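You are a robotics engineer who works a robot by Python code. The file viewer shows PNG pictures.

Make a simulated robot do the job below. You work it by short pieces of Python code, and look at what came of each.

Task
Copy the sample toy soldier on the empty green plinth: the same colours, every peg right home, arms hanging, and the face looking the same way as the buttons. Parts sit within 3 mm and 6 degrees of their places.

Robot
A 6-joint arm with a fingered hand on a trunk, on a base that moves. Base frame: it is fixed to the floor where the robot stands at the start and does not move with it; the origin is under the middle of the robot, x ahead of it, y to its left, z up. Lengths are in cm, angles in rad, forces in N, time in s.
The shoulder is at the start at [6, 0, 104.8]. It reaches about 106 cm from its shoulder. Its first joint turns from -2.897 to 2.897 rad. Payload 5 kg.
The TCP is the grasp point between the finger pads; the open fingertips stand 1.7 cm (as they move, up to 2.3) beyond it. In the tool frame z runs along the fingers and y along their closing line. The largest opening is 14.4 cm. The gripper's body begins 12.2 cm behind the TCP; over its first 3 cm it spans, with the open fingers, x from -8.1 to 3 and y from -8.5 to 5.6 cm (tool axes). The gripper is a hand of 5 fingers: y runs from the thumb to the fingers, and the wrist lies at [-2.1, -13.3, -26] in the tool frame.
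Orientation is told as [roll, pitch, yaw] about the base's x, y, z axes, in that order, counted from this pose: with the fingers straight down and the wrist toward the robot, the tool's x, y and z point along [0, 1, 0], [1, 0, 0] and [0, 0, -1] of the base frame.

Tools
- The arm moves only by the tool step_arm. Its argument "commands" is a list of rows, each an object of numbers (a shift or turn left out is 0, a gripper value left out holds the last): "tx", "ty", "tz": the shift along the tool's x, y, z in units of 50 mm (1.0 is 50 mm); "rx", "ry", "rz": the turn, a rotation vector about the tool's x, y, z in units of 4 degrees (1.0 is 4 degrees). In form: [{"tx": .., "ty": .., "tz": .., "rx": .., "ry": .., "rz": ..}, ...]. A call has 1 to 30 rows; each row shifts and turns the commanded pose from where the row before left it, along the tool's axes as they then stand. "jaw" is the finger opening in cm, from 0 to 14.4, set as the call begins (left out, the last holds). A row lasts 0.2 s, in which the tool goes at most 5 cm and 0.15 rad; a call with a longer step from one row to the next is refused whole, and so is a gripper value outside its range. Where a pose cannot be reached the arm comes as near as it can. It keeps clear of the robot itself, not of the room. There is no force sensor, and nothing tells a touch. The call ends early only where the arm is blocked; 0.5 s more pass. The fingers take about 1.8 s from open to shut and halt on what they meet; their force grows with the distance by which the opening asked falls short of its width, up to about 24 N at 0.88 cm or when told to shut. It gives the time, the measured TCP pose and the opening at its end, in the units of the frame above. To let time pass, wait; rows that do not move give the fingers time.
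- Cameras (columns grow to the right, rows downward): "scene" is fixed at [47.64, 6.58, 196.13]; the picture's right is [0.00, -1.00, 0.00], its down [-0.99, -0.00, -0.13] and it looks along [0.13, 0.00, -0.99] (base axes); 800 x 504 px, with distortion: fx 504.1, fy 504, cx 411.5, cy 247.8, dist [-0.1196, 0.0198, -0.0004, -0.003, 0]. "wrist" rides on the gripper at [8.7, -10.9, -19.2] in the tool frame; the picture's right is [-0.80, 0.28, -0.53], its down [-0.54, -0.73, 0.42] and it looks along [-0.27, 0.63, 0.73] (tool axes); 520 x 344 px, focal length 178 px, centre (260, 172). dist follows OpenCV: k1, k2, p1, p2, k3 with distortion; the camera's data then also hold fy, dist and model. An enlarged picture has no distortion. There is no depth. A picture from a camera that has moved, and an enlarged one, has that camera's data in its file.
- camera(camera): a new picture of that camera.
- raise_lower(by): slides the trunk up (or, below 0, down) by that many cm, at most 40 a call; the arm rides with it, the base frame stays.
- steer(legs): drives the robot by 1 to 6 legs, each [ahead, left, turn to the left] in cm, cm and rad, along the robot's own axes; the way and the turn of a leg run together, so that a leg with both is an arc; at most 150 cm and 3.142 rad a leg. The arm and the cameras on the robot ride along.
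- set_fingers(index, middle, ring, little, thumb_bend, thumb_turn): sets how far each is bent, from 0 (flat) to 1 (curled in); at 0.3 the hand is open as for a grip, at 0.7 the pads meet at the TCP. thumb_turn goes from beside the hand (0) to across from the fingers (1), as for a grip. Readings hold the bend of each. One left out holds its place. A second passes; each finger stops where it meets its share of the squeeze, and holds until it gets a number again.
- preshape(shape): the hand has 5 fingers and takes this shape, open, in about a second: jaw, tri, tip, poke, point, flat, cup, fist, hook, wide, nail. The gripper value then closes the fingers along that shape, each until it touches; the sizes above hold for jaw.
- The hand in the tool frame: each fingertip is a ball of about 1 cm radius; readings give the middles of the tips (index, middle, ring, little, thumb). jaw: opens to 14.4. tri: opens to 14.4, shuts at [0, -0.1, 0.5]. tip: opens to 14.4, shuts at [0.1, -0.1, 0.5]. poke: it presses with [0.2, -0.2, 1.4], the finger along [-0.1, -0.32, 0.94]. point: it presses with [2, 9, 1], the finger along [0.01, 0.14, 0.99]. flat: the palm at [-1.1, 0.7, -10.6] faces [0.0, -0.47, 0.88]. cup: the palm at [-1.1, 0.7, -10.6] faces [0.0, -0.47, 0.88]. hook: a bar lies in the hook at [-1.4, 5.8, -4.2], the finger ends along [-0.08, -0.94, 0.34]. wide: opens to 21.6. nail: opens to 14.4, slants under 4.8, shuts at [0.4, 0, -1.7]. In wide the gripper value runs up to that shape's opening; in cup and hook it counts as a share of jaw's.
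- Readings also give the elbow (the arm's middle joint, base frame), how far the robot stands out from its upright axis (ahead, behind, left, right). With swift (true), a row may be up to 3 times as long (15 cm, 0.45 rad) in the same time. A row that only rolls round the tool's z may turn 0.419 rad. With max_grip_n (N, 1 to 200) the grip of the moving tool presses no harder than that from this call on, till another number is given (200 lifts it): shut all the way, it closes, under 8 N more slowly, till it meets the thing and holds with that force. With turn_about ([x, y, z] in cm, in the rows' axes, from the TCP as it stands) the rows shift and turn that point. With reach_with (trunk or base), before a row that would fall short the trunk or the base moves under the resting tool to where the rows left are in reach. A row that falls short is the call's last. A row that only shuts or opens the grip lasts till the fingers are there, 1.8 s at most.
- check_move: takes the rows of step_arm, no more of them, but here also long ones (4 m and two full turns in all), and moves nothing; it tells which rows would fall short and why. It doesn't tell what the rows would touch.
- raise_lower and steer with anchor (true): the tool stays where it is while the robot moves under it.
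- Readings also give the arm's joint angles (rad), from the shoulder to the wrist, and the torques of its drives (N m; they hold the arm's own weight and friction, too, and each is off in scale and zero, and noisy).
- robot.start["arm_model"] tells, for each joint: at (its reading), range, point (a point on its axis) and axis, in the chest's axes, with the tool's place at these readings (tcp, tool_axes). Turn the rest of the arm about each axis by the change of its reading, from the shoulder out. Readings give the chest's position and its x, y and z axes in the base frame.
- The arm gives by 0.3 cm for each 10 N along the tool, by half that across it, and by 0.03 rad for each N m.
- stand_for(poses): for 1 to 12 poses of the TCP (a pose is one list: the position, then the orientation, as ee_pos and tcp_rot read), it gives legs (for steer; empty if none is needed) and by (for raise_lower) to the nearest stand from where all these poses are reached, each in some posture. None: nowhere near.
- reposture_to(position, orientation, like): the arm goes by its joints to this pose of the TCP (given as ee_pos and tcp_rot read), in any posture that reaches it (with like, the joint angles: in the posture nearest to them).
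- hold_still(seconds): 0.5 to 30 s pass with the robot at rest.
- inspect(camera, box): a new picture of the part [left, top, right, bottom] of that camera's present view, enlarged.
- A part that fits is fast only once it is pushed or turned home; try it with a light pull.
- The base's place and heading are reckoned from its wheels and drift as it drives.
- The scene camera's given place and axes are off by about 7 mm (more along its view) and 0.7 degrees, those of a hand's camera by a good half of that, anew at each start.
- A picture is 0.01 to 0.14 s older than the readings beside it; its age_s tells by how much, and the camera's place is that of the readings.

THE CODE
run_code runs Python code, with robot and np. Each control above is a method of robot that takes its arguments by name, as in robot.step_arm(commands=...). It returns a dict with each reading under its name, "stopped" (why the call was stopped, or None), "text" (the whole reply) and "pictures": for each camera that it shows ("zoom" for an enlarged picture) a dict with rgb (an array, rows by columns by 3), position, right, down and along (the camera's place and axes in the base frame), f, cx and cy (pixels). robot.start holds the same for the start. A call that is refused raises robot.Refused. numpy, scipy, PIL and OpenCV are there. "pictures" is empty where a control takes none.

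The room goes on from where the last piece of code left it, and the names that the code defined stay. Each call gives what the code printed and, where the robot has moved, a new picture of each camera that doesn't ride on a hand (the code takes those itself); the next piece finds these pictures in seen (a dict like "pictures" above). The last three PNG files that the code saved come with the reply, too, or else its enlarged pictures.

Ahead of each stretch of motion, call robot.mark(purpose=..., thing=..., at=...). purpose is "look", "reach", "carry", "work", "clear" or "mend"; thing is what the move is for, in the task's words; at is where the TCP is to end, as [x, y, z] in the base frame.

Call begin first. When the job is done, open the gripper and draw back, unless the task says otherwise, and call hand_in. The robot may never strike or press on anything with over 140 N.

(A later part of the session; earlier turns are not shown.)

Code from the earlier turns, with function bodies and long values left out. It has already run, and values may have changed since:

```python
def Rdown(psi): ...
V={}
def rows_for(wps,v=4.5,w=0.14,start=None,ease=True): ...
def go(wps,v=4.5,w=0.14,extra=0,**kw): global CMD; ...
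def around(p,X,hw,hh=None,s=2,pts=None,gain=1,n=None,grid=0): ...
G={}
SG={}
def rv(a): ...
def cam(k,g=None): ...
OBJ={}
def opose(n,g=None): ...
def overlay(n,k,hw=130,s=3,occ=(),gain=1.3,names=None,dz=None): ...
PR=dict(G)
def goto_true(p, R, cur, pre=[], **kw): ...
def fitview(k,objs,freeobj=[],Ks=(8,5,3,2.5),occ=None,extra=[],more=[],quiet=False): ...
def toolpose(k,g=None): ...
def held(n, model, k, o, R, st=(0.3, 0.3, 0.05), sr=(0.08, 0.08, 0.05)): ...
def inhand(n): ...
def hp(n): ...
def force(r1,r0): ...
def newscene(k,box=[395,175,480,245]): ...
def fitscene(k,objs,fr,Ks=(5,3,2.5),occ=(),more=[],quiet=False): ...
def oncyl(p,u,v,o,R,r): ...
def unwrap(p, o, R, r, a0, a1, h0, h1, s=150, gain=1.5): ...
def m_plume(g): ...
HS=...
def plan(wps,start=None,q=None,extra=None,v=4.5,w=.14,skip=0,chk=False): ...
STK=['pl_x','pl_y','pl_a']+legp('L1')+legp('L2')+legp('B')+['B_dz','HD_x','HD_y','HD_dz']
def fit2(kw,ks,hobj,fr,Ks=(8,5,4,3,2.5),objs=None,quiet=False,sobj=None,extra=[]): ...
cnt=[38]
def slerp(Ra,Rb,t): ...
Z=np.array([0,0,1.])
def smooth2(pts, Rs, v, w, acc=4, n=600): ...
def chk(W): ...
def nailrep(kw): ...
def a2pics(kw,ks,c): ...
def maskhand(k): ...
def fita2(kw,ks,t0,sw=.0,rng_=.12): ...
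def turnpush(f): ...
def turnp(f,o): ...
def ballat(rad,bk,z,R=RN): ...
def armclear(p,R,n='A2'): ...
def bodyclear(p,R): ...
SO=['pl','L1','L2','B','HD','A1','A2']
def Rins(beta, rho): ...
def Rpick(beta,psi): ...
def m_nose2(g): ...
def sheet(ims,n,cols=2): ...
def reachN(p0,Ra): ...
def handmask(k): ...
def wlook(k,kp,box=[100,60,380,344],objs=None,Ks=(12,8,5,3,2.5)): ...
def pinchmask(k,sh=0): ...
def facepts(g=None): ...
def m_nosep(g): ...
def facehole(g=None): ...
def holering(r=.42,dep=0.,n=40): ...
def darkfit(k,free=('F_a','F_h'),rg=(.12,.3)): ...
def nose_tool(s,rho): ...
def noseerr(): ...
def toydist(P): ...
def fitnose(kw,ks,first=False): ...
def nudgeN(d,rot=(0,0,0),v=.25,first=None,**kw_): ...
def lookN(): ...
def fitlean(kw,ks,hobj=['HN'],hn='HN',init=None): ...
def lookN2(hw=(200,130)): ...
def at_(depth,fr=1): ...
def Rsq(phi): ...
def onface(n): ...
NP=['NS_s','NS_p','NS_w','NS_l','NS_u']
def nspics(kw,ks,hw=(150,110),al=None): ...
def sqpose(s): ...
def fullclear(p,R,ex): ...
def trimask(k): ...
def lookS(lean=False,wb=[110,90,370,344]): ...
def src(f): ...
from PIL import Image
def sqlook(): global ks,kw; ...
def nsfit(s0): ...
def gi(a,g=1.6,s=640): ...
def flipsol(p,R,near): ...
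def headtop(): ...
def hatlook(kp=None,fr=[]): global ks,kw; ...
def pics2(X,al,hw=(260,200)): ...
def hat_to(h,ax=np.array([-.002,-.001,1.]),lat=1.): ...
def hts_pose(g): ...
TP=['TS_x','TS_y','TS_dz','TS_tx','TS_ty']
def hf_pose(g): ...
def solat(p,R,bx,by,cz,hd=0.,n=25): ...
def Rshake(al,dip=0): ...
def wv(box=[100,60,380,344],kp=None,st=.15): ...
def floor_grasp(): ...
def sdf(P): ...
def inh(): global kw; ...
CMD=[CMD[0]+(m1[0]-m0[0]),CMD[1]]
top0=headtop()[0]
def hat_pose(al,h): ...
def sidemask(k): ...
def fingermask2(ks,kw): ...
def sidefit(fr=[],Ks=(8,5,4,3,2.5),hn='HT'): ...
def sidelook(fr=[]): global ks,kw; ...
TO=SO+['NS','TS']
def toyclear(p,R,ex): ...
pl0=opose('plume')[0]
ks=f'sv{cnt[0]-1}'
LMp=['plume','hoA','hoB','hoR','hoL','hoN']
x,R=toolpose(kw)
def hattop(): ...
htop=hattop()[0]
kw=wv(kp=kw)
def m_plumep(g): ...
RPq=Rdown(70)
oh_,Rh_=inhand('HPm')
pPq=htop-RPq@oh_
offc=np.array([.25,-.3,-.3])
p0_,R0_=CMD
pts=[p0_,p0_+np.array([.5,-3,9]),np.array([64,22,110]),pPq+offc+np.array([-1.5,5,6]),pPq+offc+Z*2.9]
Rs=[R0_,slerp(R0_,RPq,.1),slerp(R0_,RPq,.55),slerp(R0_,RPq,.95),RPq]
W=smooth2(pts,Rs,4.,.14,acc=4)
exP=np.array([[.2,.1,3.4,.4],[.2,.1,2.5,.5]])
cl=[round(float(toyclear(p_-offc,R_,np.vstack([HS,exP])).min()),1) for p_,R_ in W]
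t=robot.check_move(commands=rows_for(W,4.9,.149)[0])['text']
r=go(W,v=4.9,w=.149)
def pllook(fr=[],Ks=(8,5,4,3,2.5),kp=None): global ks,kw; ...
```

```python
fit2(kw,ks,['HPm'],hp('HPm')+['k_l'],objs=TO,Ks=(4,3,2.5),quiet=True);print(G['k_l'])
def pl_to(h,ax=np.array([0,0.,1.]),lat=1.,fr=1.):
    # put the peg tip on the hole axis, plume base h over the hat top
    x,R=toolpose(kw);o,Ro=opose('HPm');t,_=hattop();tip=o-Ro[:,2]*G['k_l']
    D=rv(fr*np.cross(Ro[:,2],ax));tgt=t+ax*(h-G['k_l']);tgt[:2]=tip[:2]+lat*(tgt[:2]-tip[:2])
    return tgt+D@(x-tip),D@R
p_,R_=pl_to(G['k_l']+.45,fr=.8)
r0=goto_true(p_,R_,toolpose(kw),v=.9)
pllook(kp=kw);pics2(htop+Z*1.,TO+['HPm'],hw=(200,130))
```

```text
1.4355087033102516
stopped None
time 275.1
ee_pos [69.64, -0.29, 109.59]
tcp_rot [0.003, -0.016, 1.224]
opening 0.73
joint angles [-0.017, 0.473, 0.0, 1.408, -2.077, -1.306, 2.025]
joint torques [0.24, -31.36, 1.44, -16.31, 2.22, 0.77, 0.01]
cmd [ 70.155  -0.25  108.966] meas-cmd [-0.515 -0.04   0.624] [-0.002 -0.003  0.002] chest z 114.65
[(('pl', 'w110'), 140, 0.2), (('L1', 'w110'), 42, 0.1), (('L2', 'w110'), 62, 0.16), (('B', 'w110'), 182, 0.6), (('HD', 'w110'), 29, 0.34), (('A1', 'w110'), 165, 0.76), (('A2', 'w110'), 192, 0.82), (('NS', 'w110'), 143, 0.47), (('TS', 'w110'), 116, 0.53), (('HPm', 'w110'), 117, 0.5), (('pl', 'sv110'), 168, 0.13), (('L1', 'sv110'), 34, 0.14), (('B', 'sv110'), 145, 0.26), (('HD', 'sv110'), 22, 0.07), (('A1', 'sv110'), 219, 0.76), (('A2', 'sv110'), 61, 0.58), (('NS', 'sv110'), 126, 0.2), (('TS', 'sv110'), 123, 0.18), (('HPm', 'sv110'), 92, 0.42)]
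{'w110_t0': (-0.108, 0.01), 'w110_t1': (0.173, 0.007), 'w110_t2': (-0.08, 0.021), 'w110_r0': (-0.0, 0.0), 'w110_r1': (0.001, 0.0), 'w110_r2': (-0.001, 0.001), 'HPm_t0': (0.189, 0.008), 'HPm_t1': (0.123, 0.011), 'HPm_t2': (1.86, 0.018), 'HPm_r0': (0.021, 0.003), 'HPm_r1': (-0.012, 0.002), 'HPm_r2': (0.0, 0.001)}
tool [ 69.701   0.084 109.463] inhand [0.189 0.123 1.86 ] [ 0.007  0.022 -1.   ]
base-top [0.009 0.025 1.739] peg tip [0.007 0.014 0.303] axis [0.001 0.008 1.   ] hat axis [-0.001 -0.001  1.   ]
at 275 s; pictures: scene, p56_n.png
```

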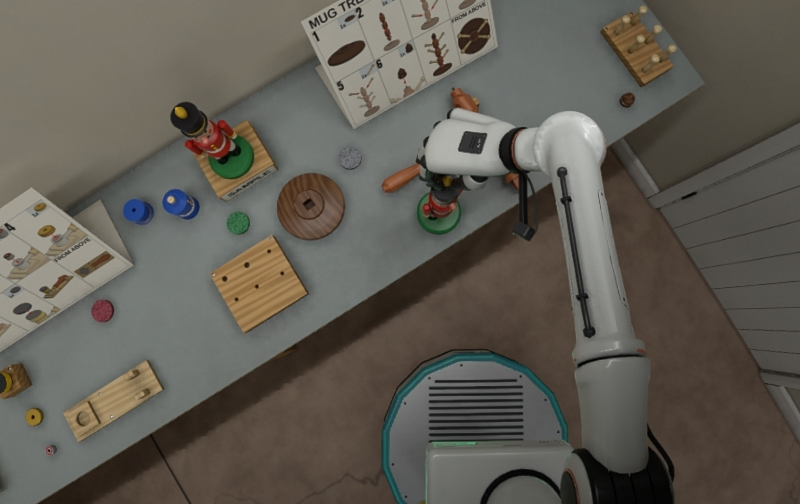

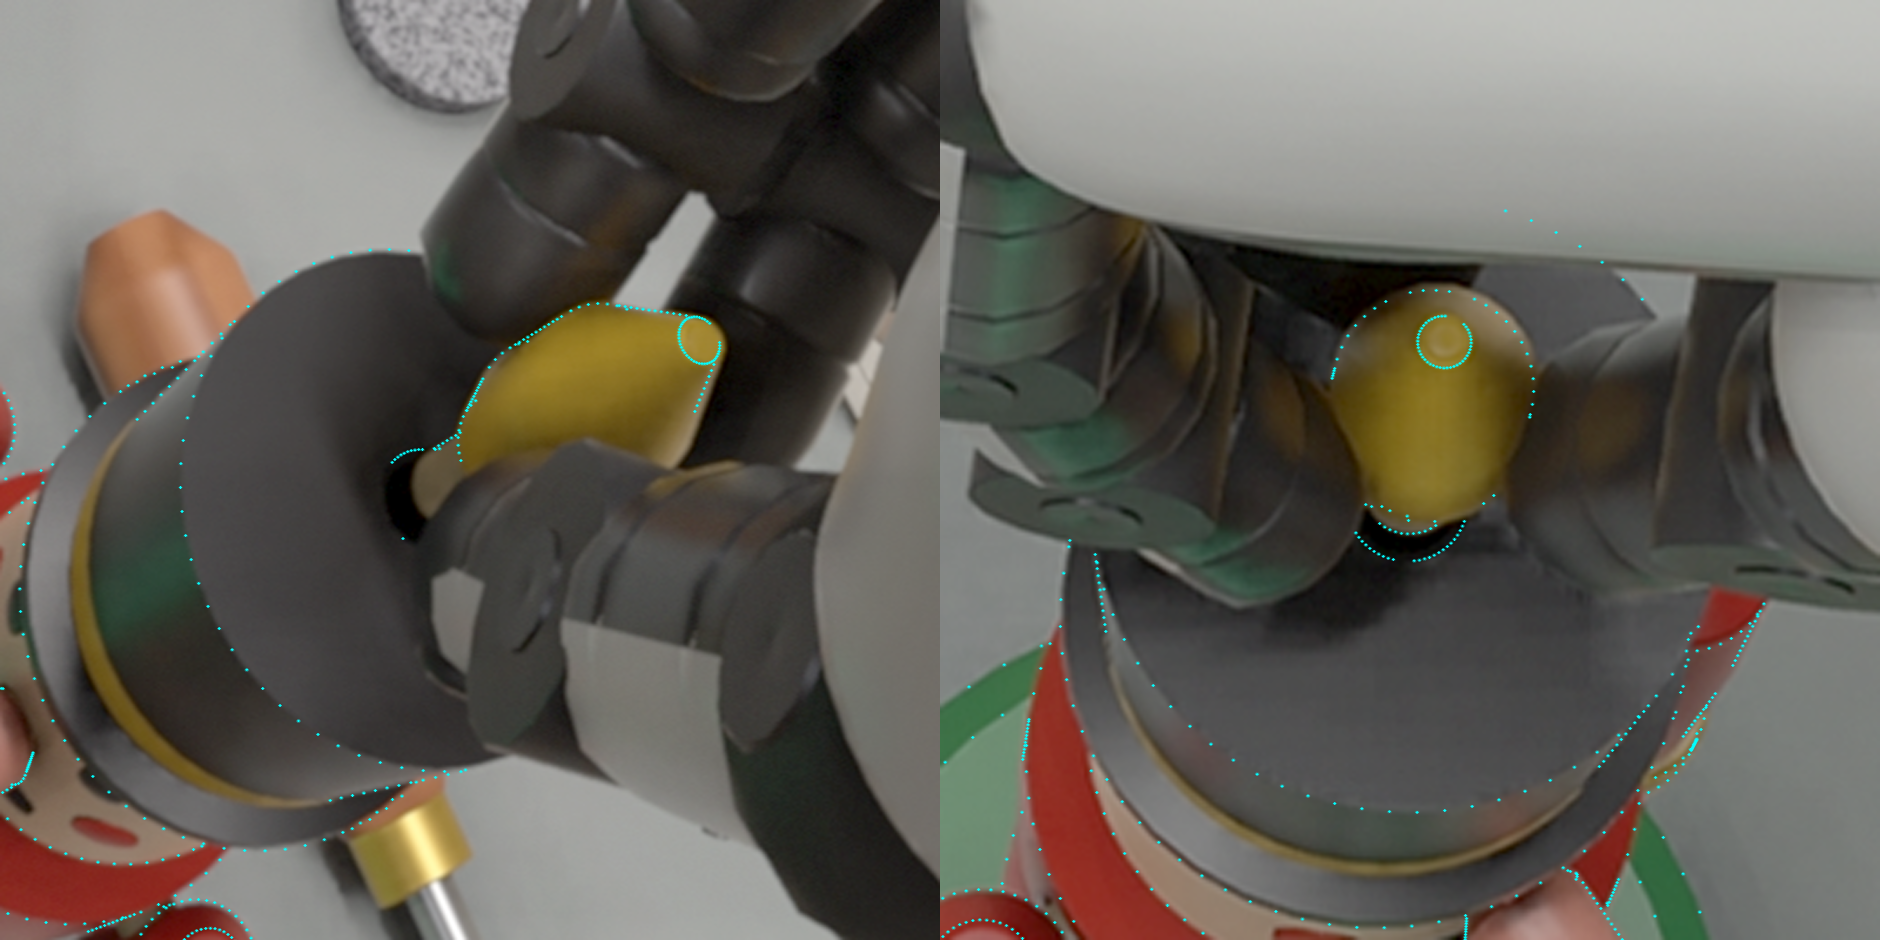

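```python
p_,R_=pl_to(.75,fr=0,lat=0)
r1=goto_true(p_,R_,toolpose(kw),v=.4);print('force',force(r1,r0))
pllook(fr=['B_tx','B_ty'],kp=kw);pics2(htop+Z*1.,TO+['HPm'],hw=(200,130))
```

```text
stopped None
time 276.0
ee_pos [69.76, -0.29, 108.7]
tcp_rot [0.003, -0.016, 1.224]
opening 0.73
joint angles [-0.017, 0.482, 0.0, 1.421, -2.077, -1.286, 2.002]
joint torques [0.15, -31.06, 0.82, -16.3, 2.16, 0.87, -0.03]
cmd [ 70.155  -0.25  107.978] meas-cmd [-0.395 -0.04   0.722] [-0.002 -0.003  0.002] chest z 114.65
force [-0.543 -0.229  0.529]
[(('pl', 'w111'), 141, 0.24), (('L1', 'w111'), 46, 0.11), (('L2', 'w111'), 63, 0.11), (('B', 'w111'), 182, 0.56), (('HD', 'w111'), 31, 0.29), (('A1', 'w111'), 163, 0.76), (('A2', 'w111'), 200, 0.82), (('NS', 'w111'), 145, 0.54), (('TS', 'w111'), 110, 0.49), (('HPm', 'w111'), 116, 0.54), (('pl', 'sv111'), 168, 0.14), (('L1', 'sv111'), 33, 0.14), (('B', 'sv111'), 143, 0.28), (('HD', 'sv111'), 22, 0.1), (('A1', 'sv111'), 218, 0.73), (('A2', 'sv111'), 54, 0.67), (('NS', 'sv111'), 125, 0.22), (('TS', 'sv111'), 103, 0.24), (('HPm', 'sv111'), 90, 0.34)]
{'w111_t0': (-0.219, 0.01), 'w111_t1': (0.285, 0.007), 'w111_t2': (-0.155, 0.02), 'w111_r0': (0.001, 0.0), 'w111_r1': (0.003, 0.0), 'w111_r2': (-0.002, 0.001), 'HPm_t0': (0.233, 0.009), 'HPm_t1': (0.105, 0.013), 'HPm_t2': (1.777, 0.019), 'HPm_r0': (0.01, 0.004), 'HPm_r1': (-0.001, 0.003), 'HPm_r2': (0.0, 0.001), 'B_tx': (0.002, 0.0), 'B_ty': (-0.002, 0.0)}
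tool [ 69.72    0.067 108.526] inhand [0.233 0.105 1.777] [-0.004  0.011 -1.   ]
base-top [-0.001  0.024  0.884] peg tip [-0.01   0.034 -0.552] axis [ 0.007 -0.006  1.   ] hat axis [-0.002 -0.002  1.   ]
at 276 s; pictures: scene, p57_n.png
```

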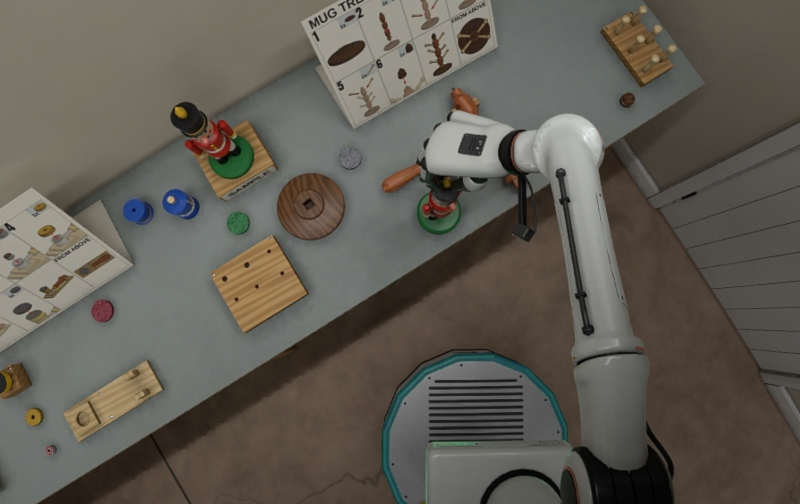

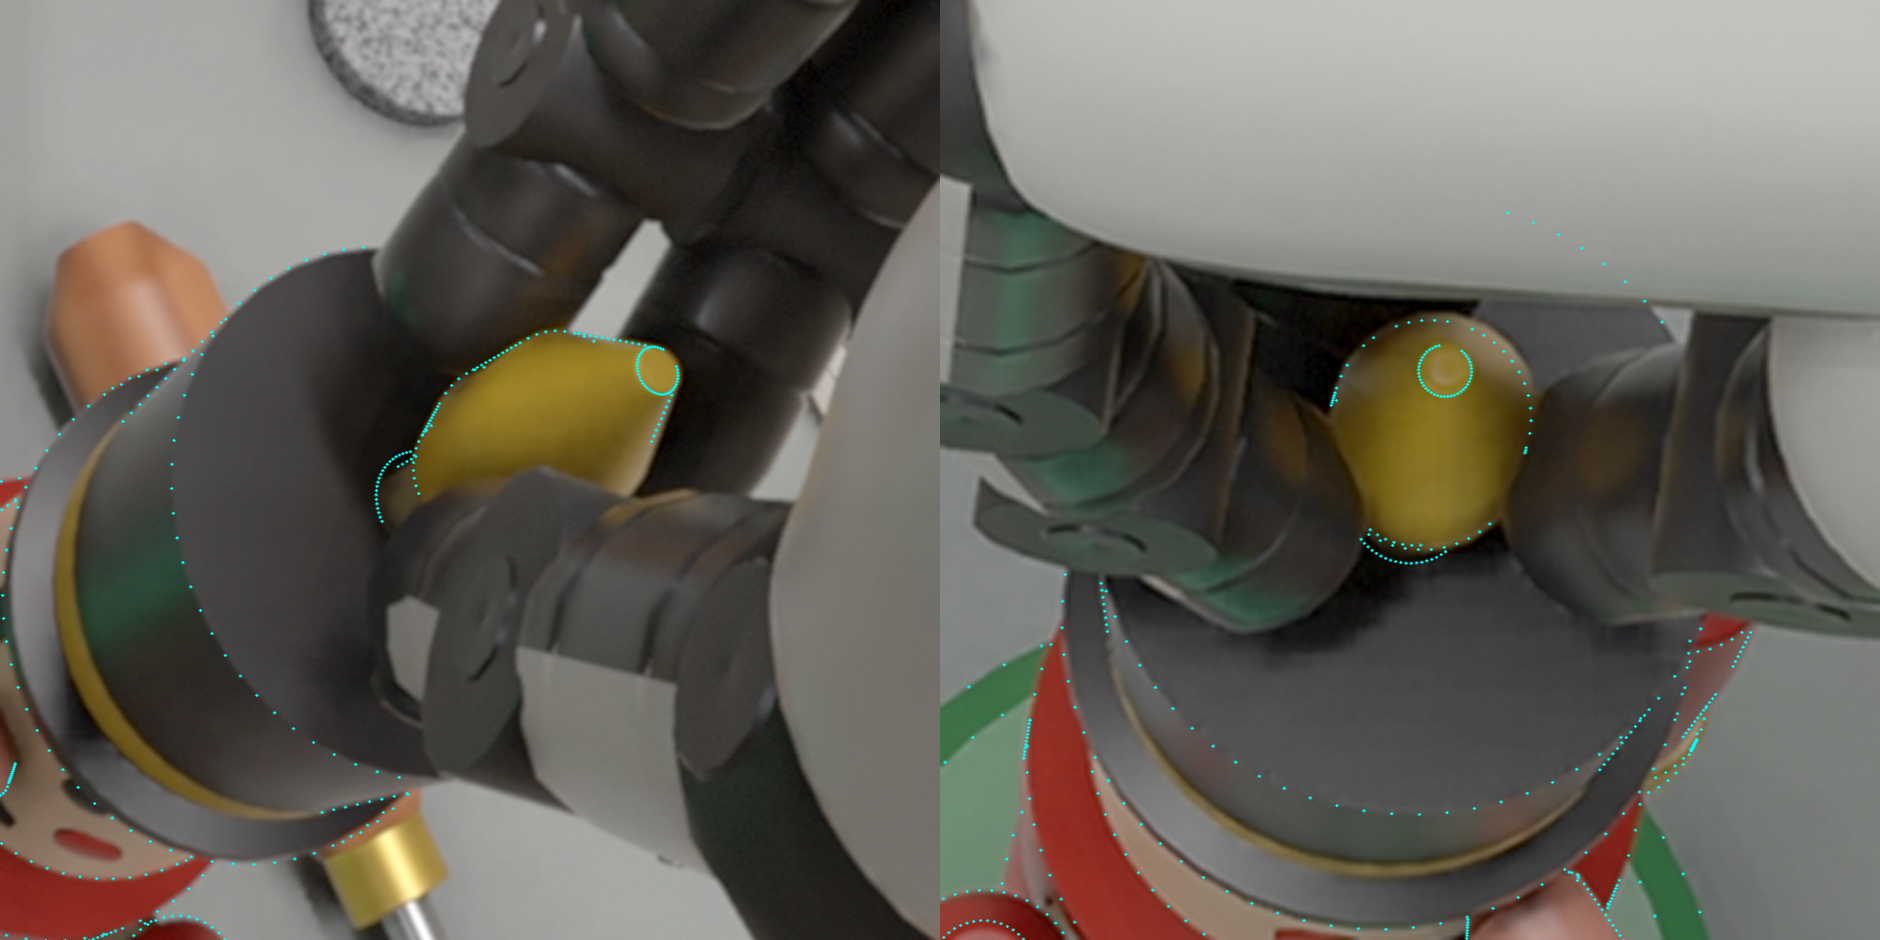

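```python
robot.mark(purpose='work',thing='yellow plume',at=[round(float(x),1) for x in htop+Z*1.8])
p_,R_=pl_to(-.3,fr=0,lat=0)
r2=goto_true(p_,R_,toolpose(kw),v=.4,extra=1);print('force',force(r2,r0),r2['fingertips'])
pllook(fr=['B_tx','B_ty'],kp=kw);pics2(htop+Z*1.,TO+['HPm'],hw=(200,130))
```

```text
stopped None
time 277.1
ee_pos [69.92, -0.24, 107.55]
tcp_rot [0.003, -0.018, 1.222]
opening 0.76
joint angles [-0.017, 0.489, 0.0, 1.433, -2.075, -1.265, 1.981]
joint torques [-0.63, -27.79, 1.49, -15.09, 1.45, 0.49, -0.02]
cmd [ 70.155  -0.25  106.794] meas-cmd [-0.235  0.01   0.756] [-0.    -0.004  0.   ] chest z 114.66
force [-1.758 -1.489  5.536] [[1.22, 1.4, 0.54], [-1.14, 1.25, 0.42], [-3.46, -0.55, -9.31], [-5.34, -0.66, -9.97], [-0.01, -1.54, 0.42]]
[(('pl', 'w112'), 140, 0.26), (('L1', 'w112'), 47, 0.06), (('L2', 'w112'), 65, 0.22), (('B', 'w112'), 183, 0.72), (('HD', 'w112'), 34, 0.3), (('A1', 'w112'), 174, 0.8), (('A2', 'w112'), 208, 0.73), (('NS', 'w112'), 145, 0.48), (('TS', 'w112'), 89, 0.59), (('HPm', 'w112'), 109, 0.42), (('pl', 'sv112'), 168, 0.14), (('L1', 'sv112'), 33, 0.14), (('B', 'sv112'), 145, 0.31), (('HD', 'sv112'), 22, 0.27), (('A1', 'sv112'), 218, 0.85), (('A2', 'sv112'), 46, 0.75), (('NS', 'sv112'), 127, 0.2), (('TS', 'sv112'), 82, 0.21), (('HPm', 'sv112'), 83, 0.29)]
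{'w112_t0': (-0.09, 0.009), 'w112_t1': (0.221, 0.007), 'w112_t2': (-0.136, 0.019), 'w112_r0': (-0.001, 0.0), 'w112_r1': (0.001, 0.0), 'w112_r2': (-0.001, 0.001), 'HPm_t0': (0.249, 0.009), 'HPm_t1': (0.088, 0.014), 'HPm_t2': (1.675, 0.018), 'HPm_r0': (0.006, 0.004), 'HPm_r1': (-0.002, 0.003), 'HPm_r2': (0.0, 0.001), 'B_tx': (0.001, 0.0), 'B_ty': (0.001, 0.0)}
tool [ 69.781   0.089 107.561] inhand [0.249 0.088 1.675] [-0.004  0.007 -1.   ]
base-top [-0.008  0.024  0.02 ] peg tip [-0.014  0.039 -1.415] axis [ 0.004 -0.01   1.   ] hat axis [ 0.001 -0.001  1.   ]
at 277 s; pictures: scene, p58_n.png
```

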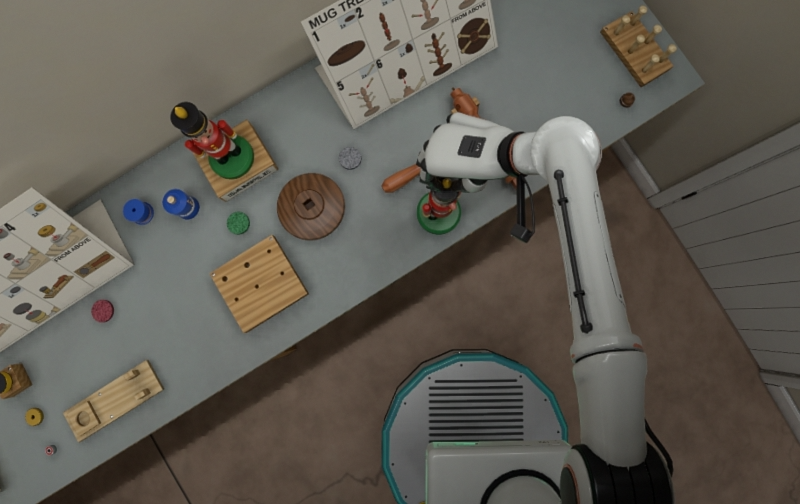

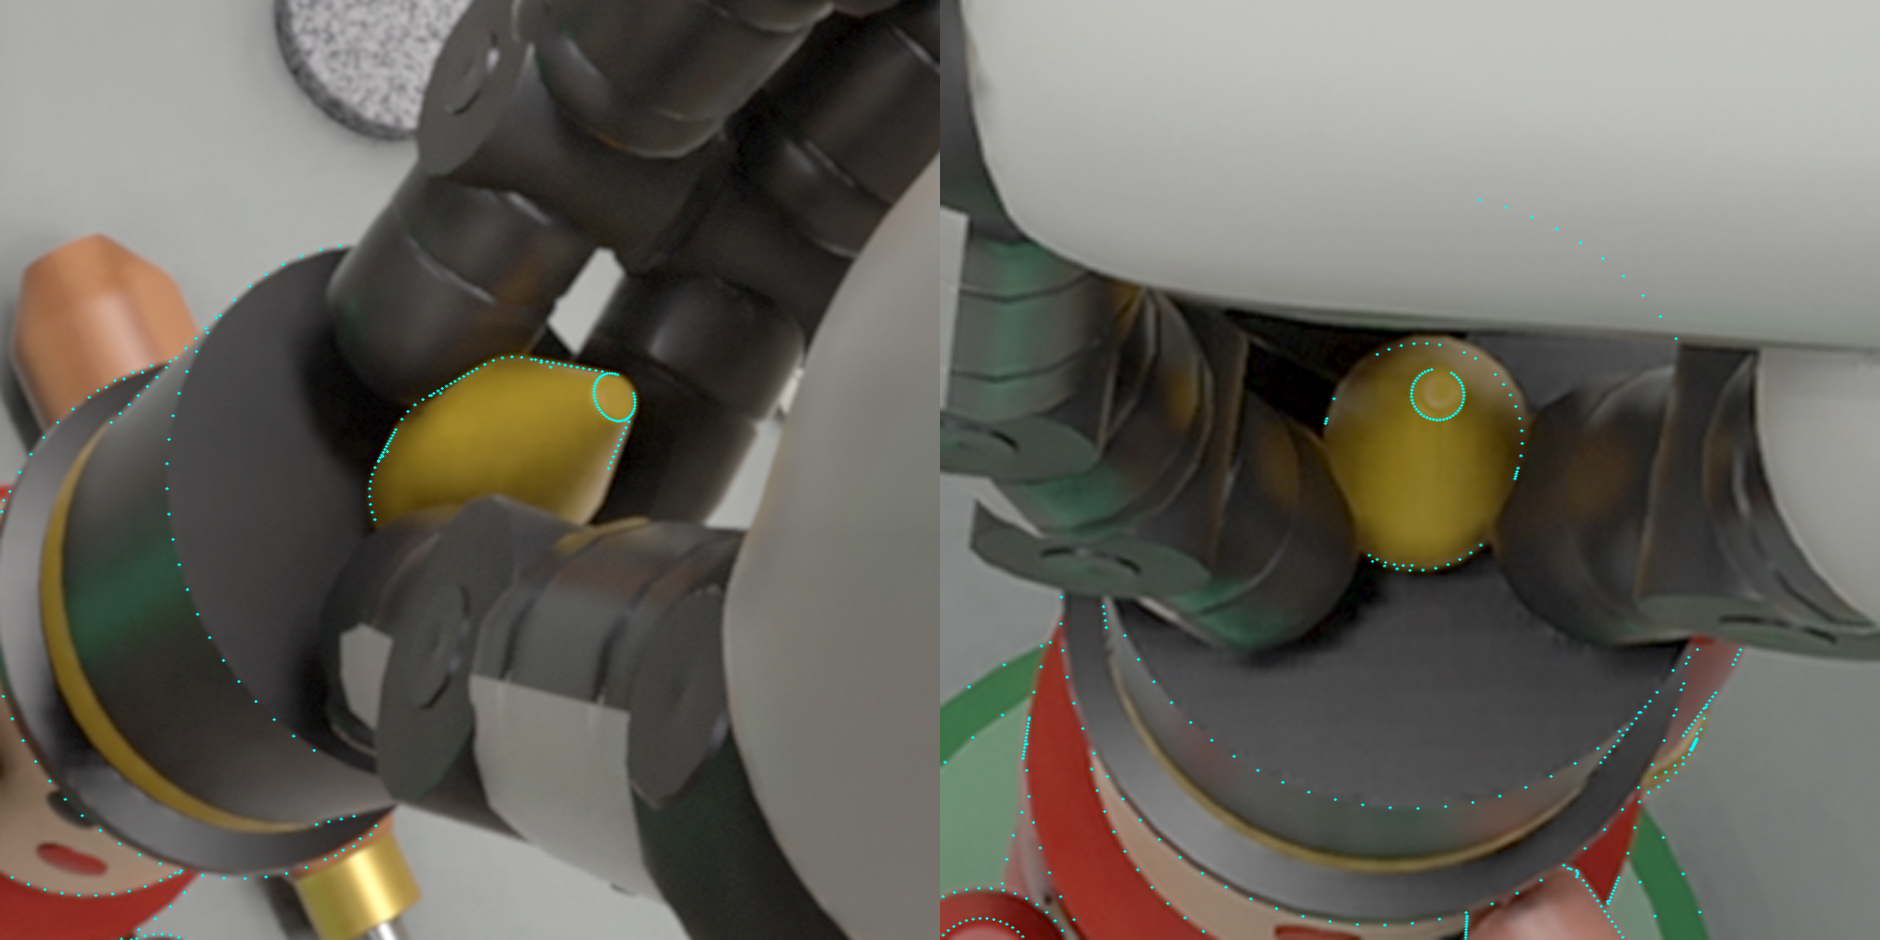

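```python
robot.mark(purpose='clear',thing='yellow plume',at=[60,-6,119])
r=go([(CMD[0]+Z*.38,CMD[1])],v=.5,extra=6,jaw=4.6);print(r['fingertips'],force(r,r0))
def pls_pose(g):
    o,R=opose('TS',g);return o+R[:,2]*(g['t_h']+g['PS_dz'])+np.array([g['PS_x'],g['PS_y'],0]),rv([g['PS_tx'],g['PS_ty'],0])@R
OBJ['PS']=dict(m=m_plume,pose=pls_pose,views=[]);PP=['PS_x','PS_y','PS_dz','PS_tx','PS_ty']
for a,s_ in zip(PP,(.03,.03,.3,.03,.03)):G[a]=PR[a]=0.;SG[a]=s_
TO=SO+['NS','TS','PS']
def finlook(fr,box=[110,110,360,344]):
    global kw,ks
    kw=wv(box=box,kp=kw);ks=f'sv{cnt[0]-1}';newscene(ks,[400,160,490,245])
    for j in range(3):SG[f'{kw}_r{j}']=.004
    for a in fr:PR[a]=G[a]
    fitview(kw,TO,Ks=(14,10,6,4,3),quiet=True);fit2(kw,ks,[],fr,objs=TO,quiet=True);print({a:round(float(G[a]),3) for a in fr})
finlook(['B_tx','B_ty']+PP);pics2(htop+Z*1.,TO,hw=(220,150))
```

```text
stopped None
time 279.0
ee_pos [69.92, -0.2, 107.89]
tcp_rot [0.003, -0.016, 1.222]
opening 4.54
joint angles [-0.019, 0.487, 0.0, 1.433, -2.077, -1.269, 1.984]
joint torques [-0.3, -31.17, 1.3, -16.44, 2.12, 0.73, 0.03]
cmd [ 70.155  -0.25  107.174] meas-cmd [-0.235  0.05   0.716] [-0.002 -0.003  0.   ] chest z 114.65
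[[1.24, 3.25, 0.58], [-1.19, 3.4, 0.52], [-3.49, -1.03, -7.91], [-5.2, -1.08, -8.97], [-0.02, -3.38, 0.32]] [-0.243 -0.763  0.263]
{'B_tx': 0.002, 'B_ty': -0.0, 'PS_x': -0.04, 'PS_y': 0.019, 'PS_dz': 0.005, 'PS_tx': -0.004, 'PS_ty': -0.002}
at 279 s; pictures: scene, p59_n.png
```

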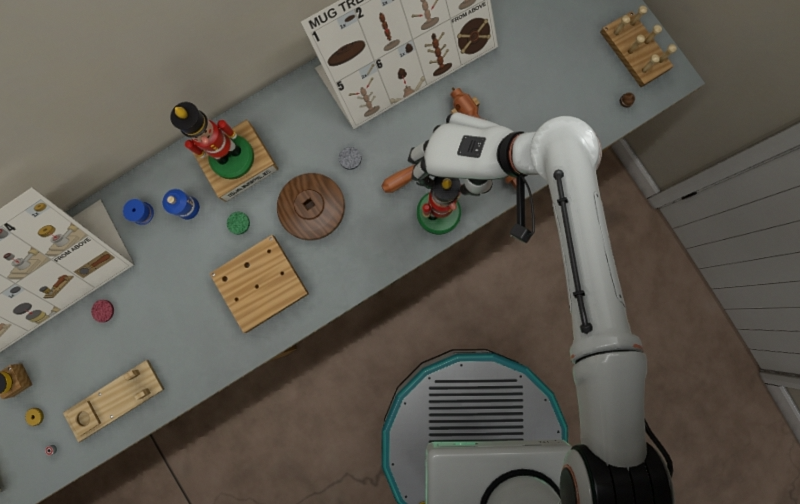

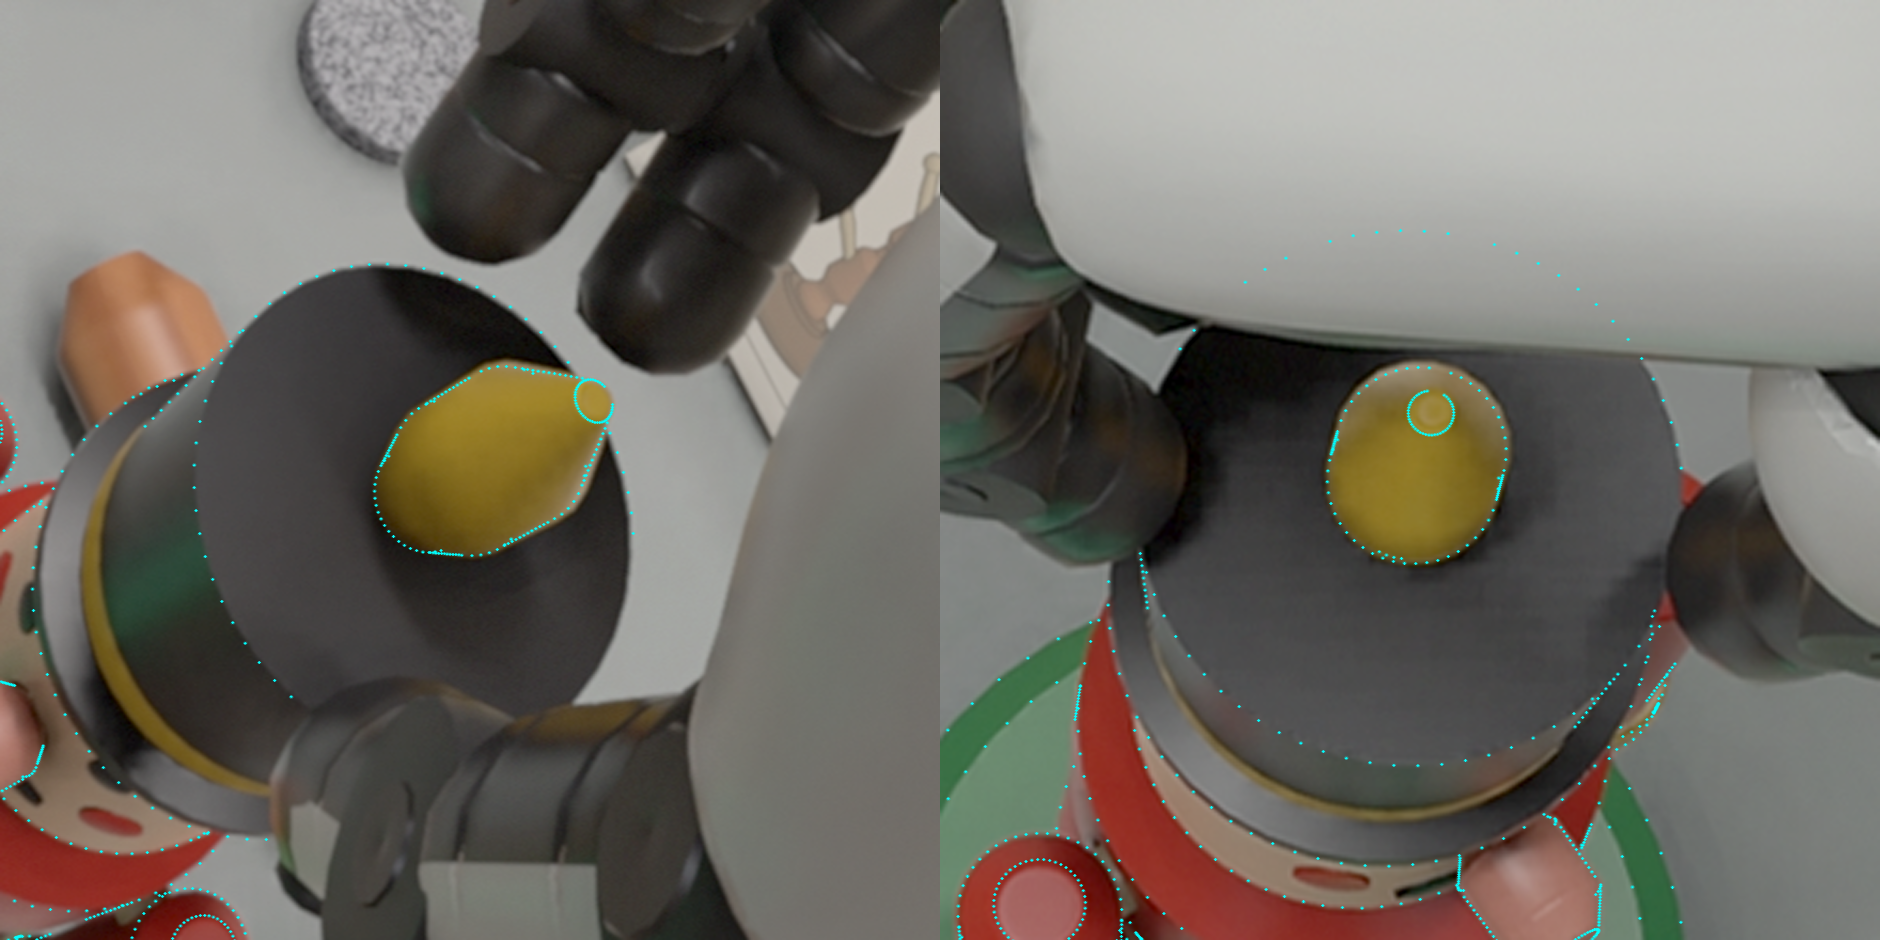

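```python
p0_,R0_=CMD;pE=np.array([62,-17,115.]);RE=Rdown(58)
robot.mark(purpose='clear',thing='toy soldier',at=pE.tolist())
W=smooth2([p0_,p0_+Z*4.5,p0_+np.array([-2.2,-5,8.5]),pE],[R0_,R0_,slerp(R0_,RE,.3),RE],3.8,.14,acc=3)
print([np.round(p_-p0_,1).tolist() for p_,R_ in W]);Q=plan(W,v=4.9,w=.149,skip=2)
t=robot.check_move(commands=rows_for(W,4.9,.149)[0])['text'];assert 'every row is in reach' in t
r=go(W,v=4.9,w=.149,jaw=9.)
finlook(STK+TP+PP+NP,box=[60,20,330,344])
gi(V[kw]['rgb'][120:2064,360:1980],1.4,1400).save('fin.png')
pics2(top0-Z*6,TO,hw=(340,260))
```

```text
[[0.0, 0.1, 0.9], [0.1, 0.2, 2.7], [-0.1, -0.3, 5.2], [-1.2, -2.8, 7.5], [-2.6, -5.8, 8.7], [-4.1, -9.0, 9.2], [-5.7, -12.1, 8.9], [-6.9, -14.5, 8.4], [-7.7, -16.0, 8.0], [-8.2, -16.7, 7.8]]
rows 10 max err 0.00 max dq 0.07 min|q5| 1.28 end [ 0.283  0.206  1.643 -2.066 -1.404  2.015]
{'toy': (4.9, 2, 2)}
stopped None
time 281.8
ee_pos [61.72, -17.09, 115.54]
tcp_rot [-0.004, -0.008, 1.015]
opening 8.78
joint angles [0.29, 0.194, 0.0, 1.644, -2.056, -1.417, 2.014]
joint torques [-0.82, -24.37, 1.5, -16.7, 2.1, 0.89, 0.09]
cmd [ 62. -17. 115.] meas-cmd [-0.28 -0.09  0.54] [ 0.005 -0.008  0.003] chest z 114.65
{'pl_x': 69.516, 'pl_y': 0.302, 'pl_a': -1.054, 'L1_x': -0.007, 'L1_y': -0.015, 'L1_tx': 0.006, 'L1_ty': -0.0, 'L2_x': -0.001, 'L2_y': 0.059, 'L2_tx': 0.012, 'L2_ty': -0.003, 'B_x': 0.026, 'B_y': 0.009, 'B_tx': 0.001, 'B_ty': -0.007, 'B_dz': 0.039, 'HD_x': 0.044, 'HD_y': -0.028, 'HD_dz': 0.061, 'TS_x': 0.064, 'TS_y': -0.007, 'TS_dz': 0.043, 'TS_tx': 0.0, 'TS_ty': 0.008, 'PS_x': -0.046, 'PS_y': 0.018, 'PS_dz': 0.022, 'PS_tx': -0.001, 'PS_ty': 0.006, 'NS_s': -0.051, 'NS_p': 0.068, 'NS_w': 0.019, 'NS_l': -0.028, 'NS_u': -0.012}
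at 282 s; pictures: scene, fin.png, p60_n.png
```

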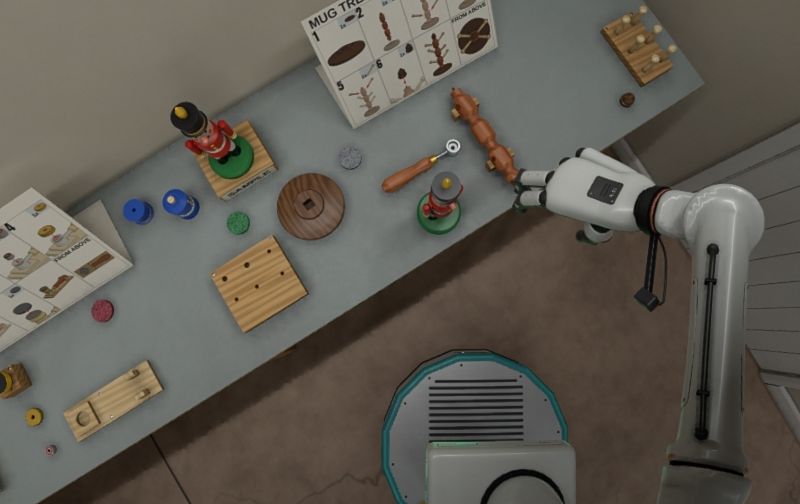

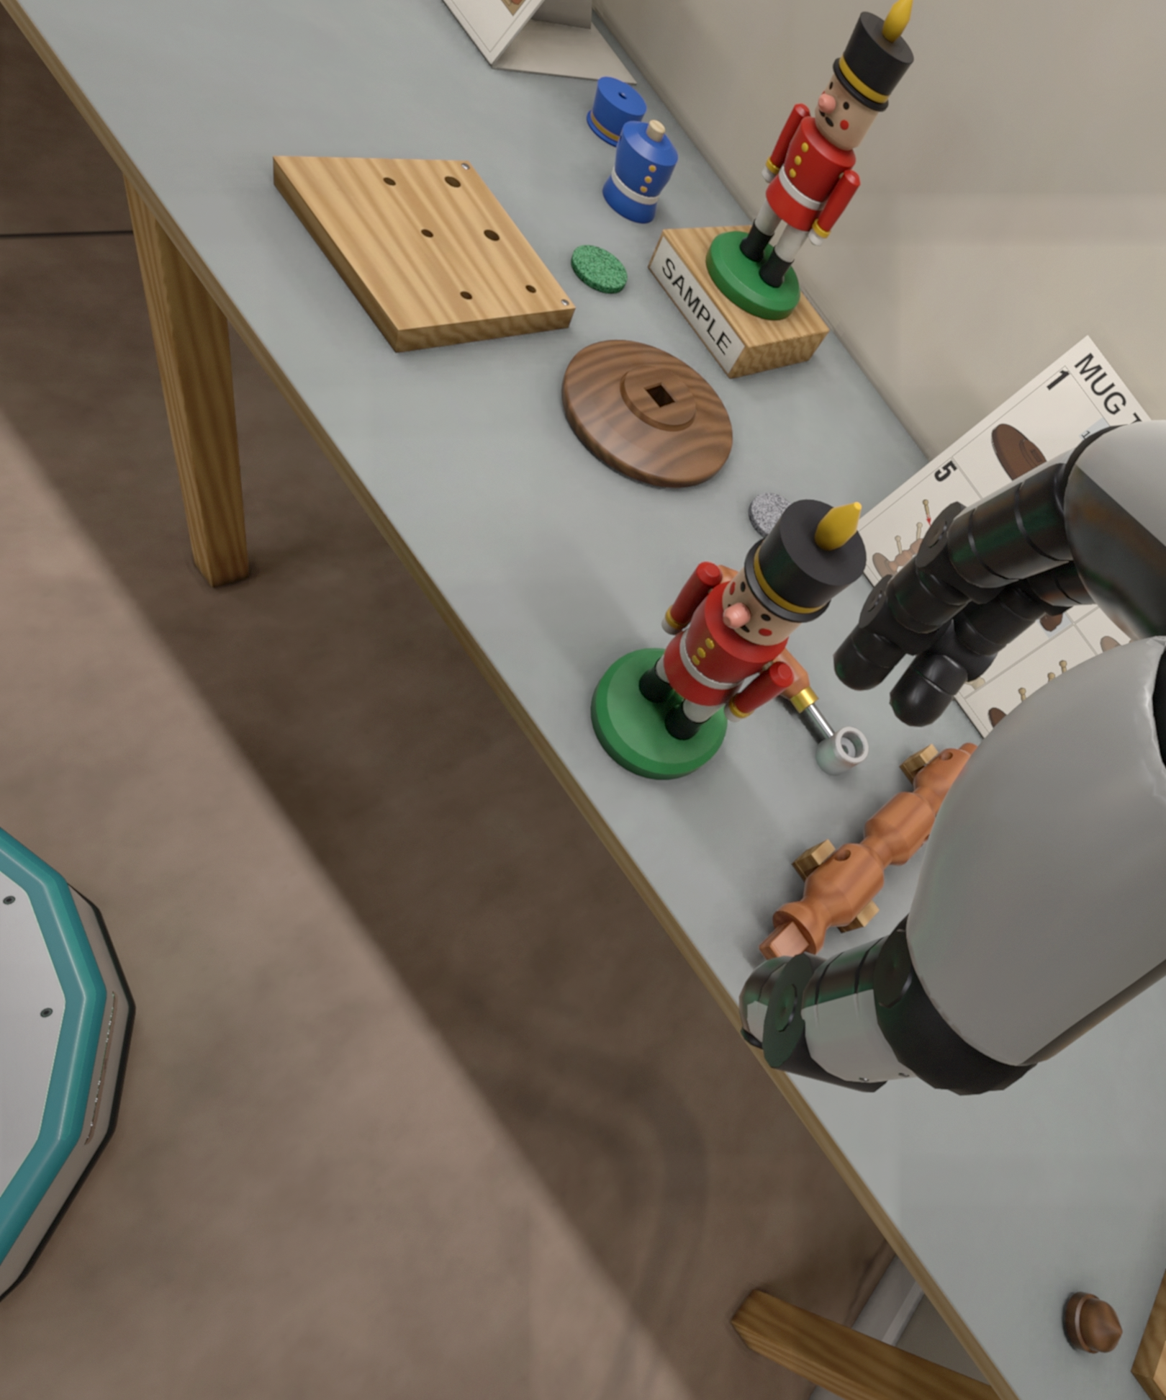

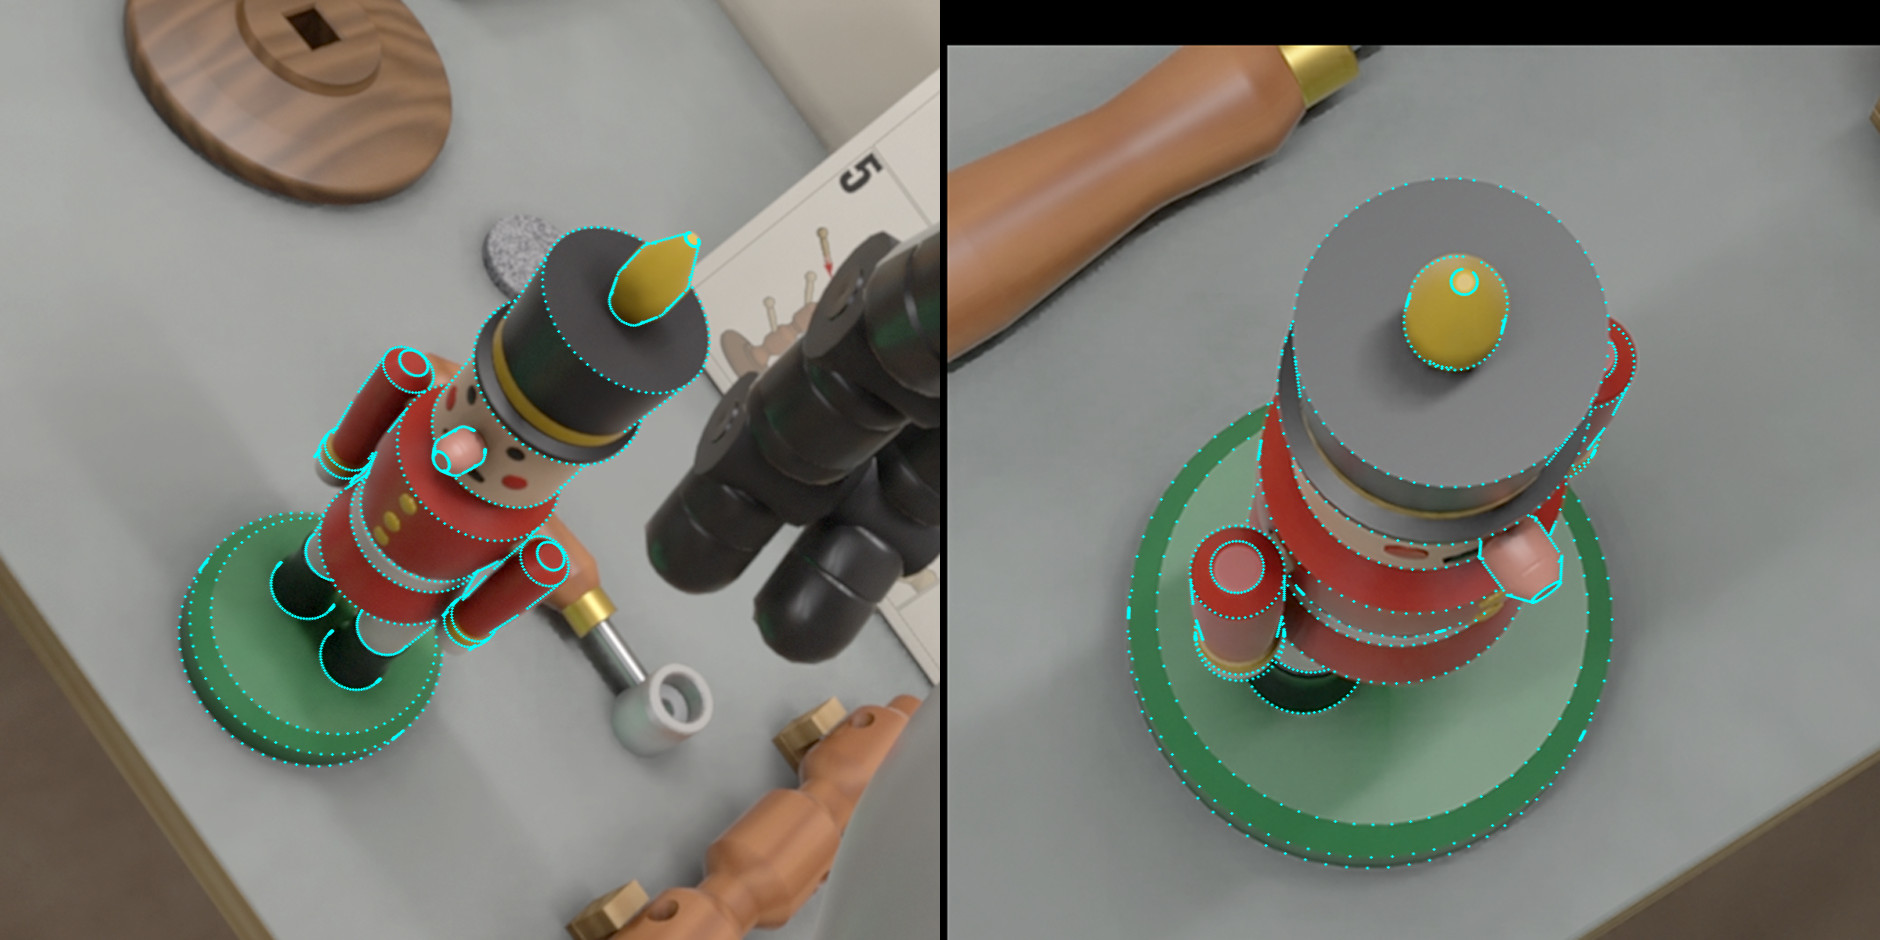

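```python
A12=[a for a in hp('A1')+hp('A2') if not a.endswith('r2')]
for a in A12:PR[a]=G[a]
for n in('A1','A2'):SG.update({n+'_t0':.3,n+'_t1':.05,n+'_t2':.05,n+'_r0':.1,n+'_r1':.05})
PR['F_a']=G['F_a'];SG['F_a']=.1;PR['NS_w']=0;SG['NS_w']=.02
fit2(kw,ks,[],A12+['B_tx','B_ty','F_a']+NP,objs=TO,quiet=True);print({a:round(float(G[a]),3) for a in A12+['F_a']+NP})
def relp(names):
    o0,R0__=opose(names[0]);fz=opose(names[1])[1]
    for n in names[1:]:
        o,R=opose(n);d=o-o0;ob=o-opose(names[1])[0]
        print(n,'height %.2f'%d[2],'radial %.2f'%np.hypot(*ob[:2]),'az %.1f'%(np.degrees(np.arctan2(ob[1],ob[0]))%360),'axis',R[:,2].round(3))
relp(['pl','B','HD','TS','PS','A1','A2','NS']);print()
relp(['Spl','SB','SH','ST','SF','SA1','SA2','SN'])
print('face az',np.degrees(np.arctan2(*facehole()[1][1::-1]))%360)
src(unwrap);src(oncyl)
```

```text
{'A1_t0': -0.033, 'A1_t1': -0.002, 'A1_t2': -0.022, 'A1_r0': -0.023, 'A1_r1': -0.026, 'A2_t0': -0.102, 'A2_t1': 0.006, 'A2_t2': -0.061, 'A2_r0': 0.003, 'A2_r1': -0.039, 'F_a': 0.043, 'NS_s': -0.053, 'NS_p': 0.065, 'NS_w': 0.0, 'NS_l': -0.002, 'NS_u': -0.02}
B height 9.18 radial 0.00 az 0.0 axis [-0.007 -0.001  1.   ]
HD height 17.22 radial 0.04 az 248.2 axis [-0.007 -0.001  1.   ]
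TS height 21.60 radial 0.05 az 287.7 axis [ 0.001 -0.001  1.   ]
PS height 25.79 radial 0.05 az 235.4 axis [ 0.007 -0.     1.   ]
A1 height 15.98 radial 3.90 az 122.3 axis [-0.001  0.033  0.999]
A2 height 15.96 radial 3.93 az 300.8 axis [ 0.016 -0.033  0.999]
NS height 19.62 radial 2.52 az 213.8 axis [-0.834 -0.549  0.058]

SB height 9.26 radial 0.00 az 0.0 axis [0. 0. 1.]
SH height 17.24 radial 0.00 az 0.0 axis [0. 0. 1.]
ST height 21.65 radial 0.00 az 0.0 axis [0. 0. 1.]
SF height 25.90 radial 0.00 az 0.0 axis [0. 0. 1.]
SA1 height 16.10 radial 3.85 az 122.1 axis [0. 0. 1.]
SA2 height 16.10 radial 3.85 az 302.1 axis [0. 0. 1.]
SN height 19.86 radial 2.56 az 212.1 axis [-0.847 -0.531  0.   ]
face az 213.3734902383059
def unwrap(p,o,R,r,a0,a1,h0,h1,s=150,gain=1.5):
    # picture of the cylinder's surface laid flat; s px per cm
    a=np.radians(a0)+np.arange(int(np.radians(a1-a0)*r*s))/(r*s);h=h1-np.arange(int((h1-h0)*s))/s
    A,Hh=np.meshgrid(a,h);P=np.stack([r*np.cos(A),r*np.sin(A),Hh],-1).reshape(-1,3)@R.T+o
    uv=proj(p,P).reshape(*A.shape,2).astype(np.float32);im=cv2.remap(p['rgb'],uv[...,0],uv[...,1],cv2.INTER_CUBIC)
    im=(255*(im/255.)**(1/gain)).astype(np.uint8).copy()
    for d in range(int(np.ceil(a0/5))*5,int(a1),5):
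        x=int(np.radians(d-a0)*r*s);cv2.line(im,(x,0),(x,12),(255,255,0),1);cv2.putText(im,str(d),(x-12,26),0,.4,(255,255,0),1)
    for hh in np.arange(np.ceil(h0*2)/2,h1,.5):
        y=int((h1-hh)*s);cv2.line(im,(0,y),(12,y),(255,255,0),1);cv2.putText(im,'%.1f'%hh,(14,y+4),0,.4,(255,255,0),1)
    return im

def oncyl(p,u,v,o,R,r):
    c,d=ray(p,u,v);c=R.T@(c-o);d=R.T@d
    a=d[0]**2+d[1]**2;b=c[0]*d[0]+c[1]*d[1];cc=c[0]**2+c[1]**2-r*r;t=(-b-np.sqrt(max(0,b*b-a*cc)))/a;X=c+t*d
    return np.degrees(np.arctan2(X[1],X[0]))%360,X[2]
at 282 s; pictures: none, as the robot has not moved
```

```python
pw=cam(kw);oB=opose('B')[0];oH=opose('HD')[0]
print(np.array(OBJ['B']['m'](G)['prof']).round(2).tolist())
a=unwrap(pw,oH,np.eye(3),2.4,160,265,.3,3.9,s=200*2.8/2.4)
b=unwrap(pw,oB,np.eye(3),2.8,160,265,2.5,7.1,s=200)
w_=min(a.shape[1],b.shape[1]);Image.fromarray(np.vstack([a[:,:w_],b[:,:w_]])).resize((w_*2//3,(a.shape[0]+b.shape[0])*2//3)).save('face.png')
a1=around(pw,oB+Z*7,330,s=1.4,gain=1.4);a2=around(pw,opose('SB')[0]+Z*5,330,s=1.4,gain=1.4);sheet([a1,a2],'cmp.png',2)
```

```text
[[2.9, 0.0], [2.54, 2.14], [2.54, 3.04], [2.88, 5.07], [2.88, 7.14], [1.79, 7.97], [0.79, 7.97], [0.79, 9.06]]
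at 282 s; pictures: face.png, p61_cmp.png
```

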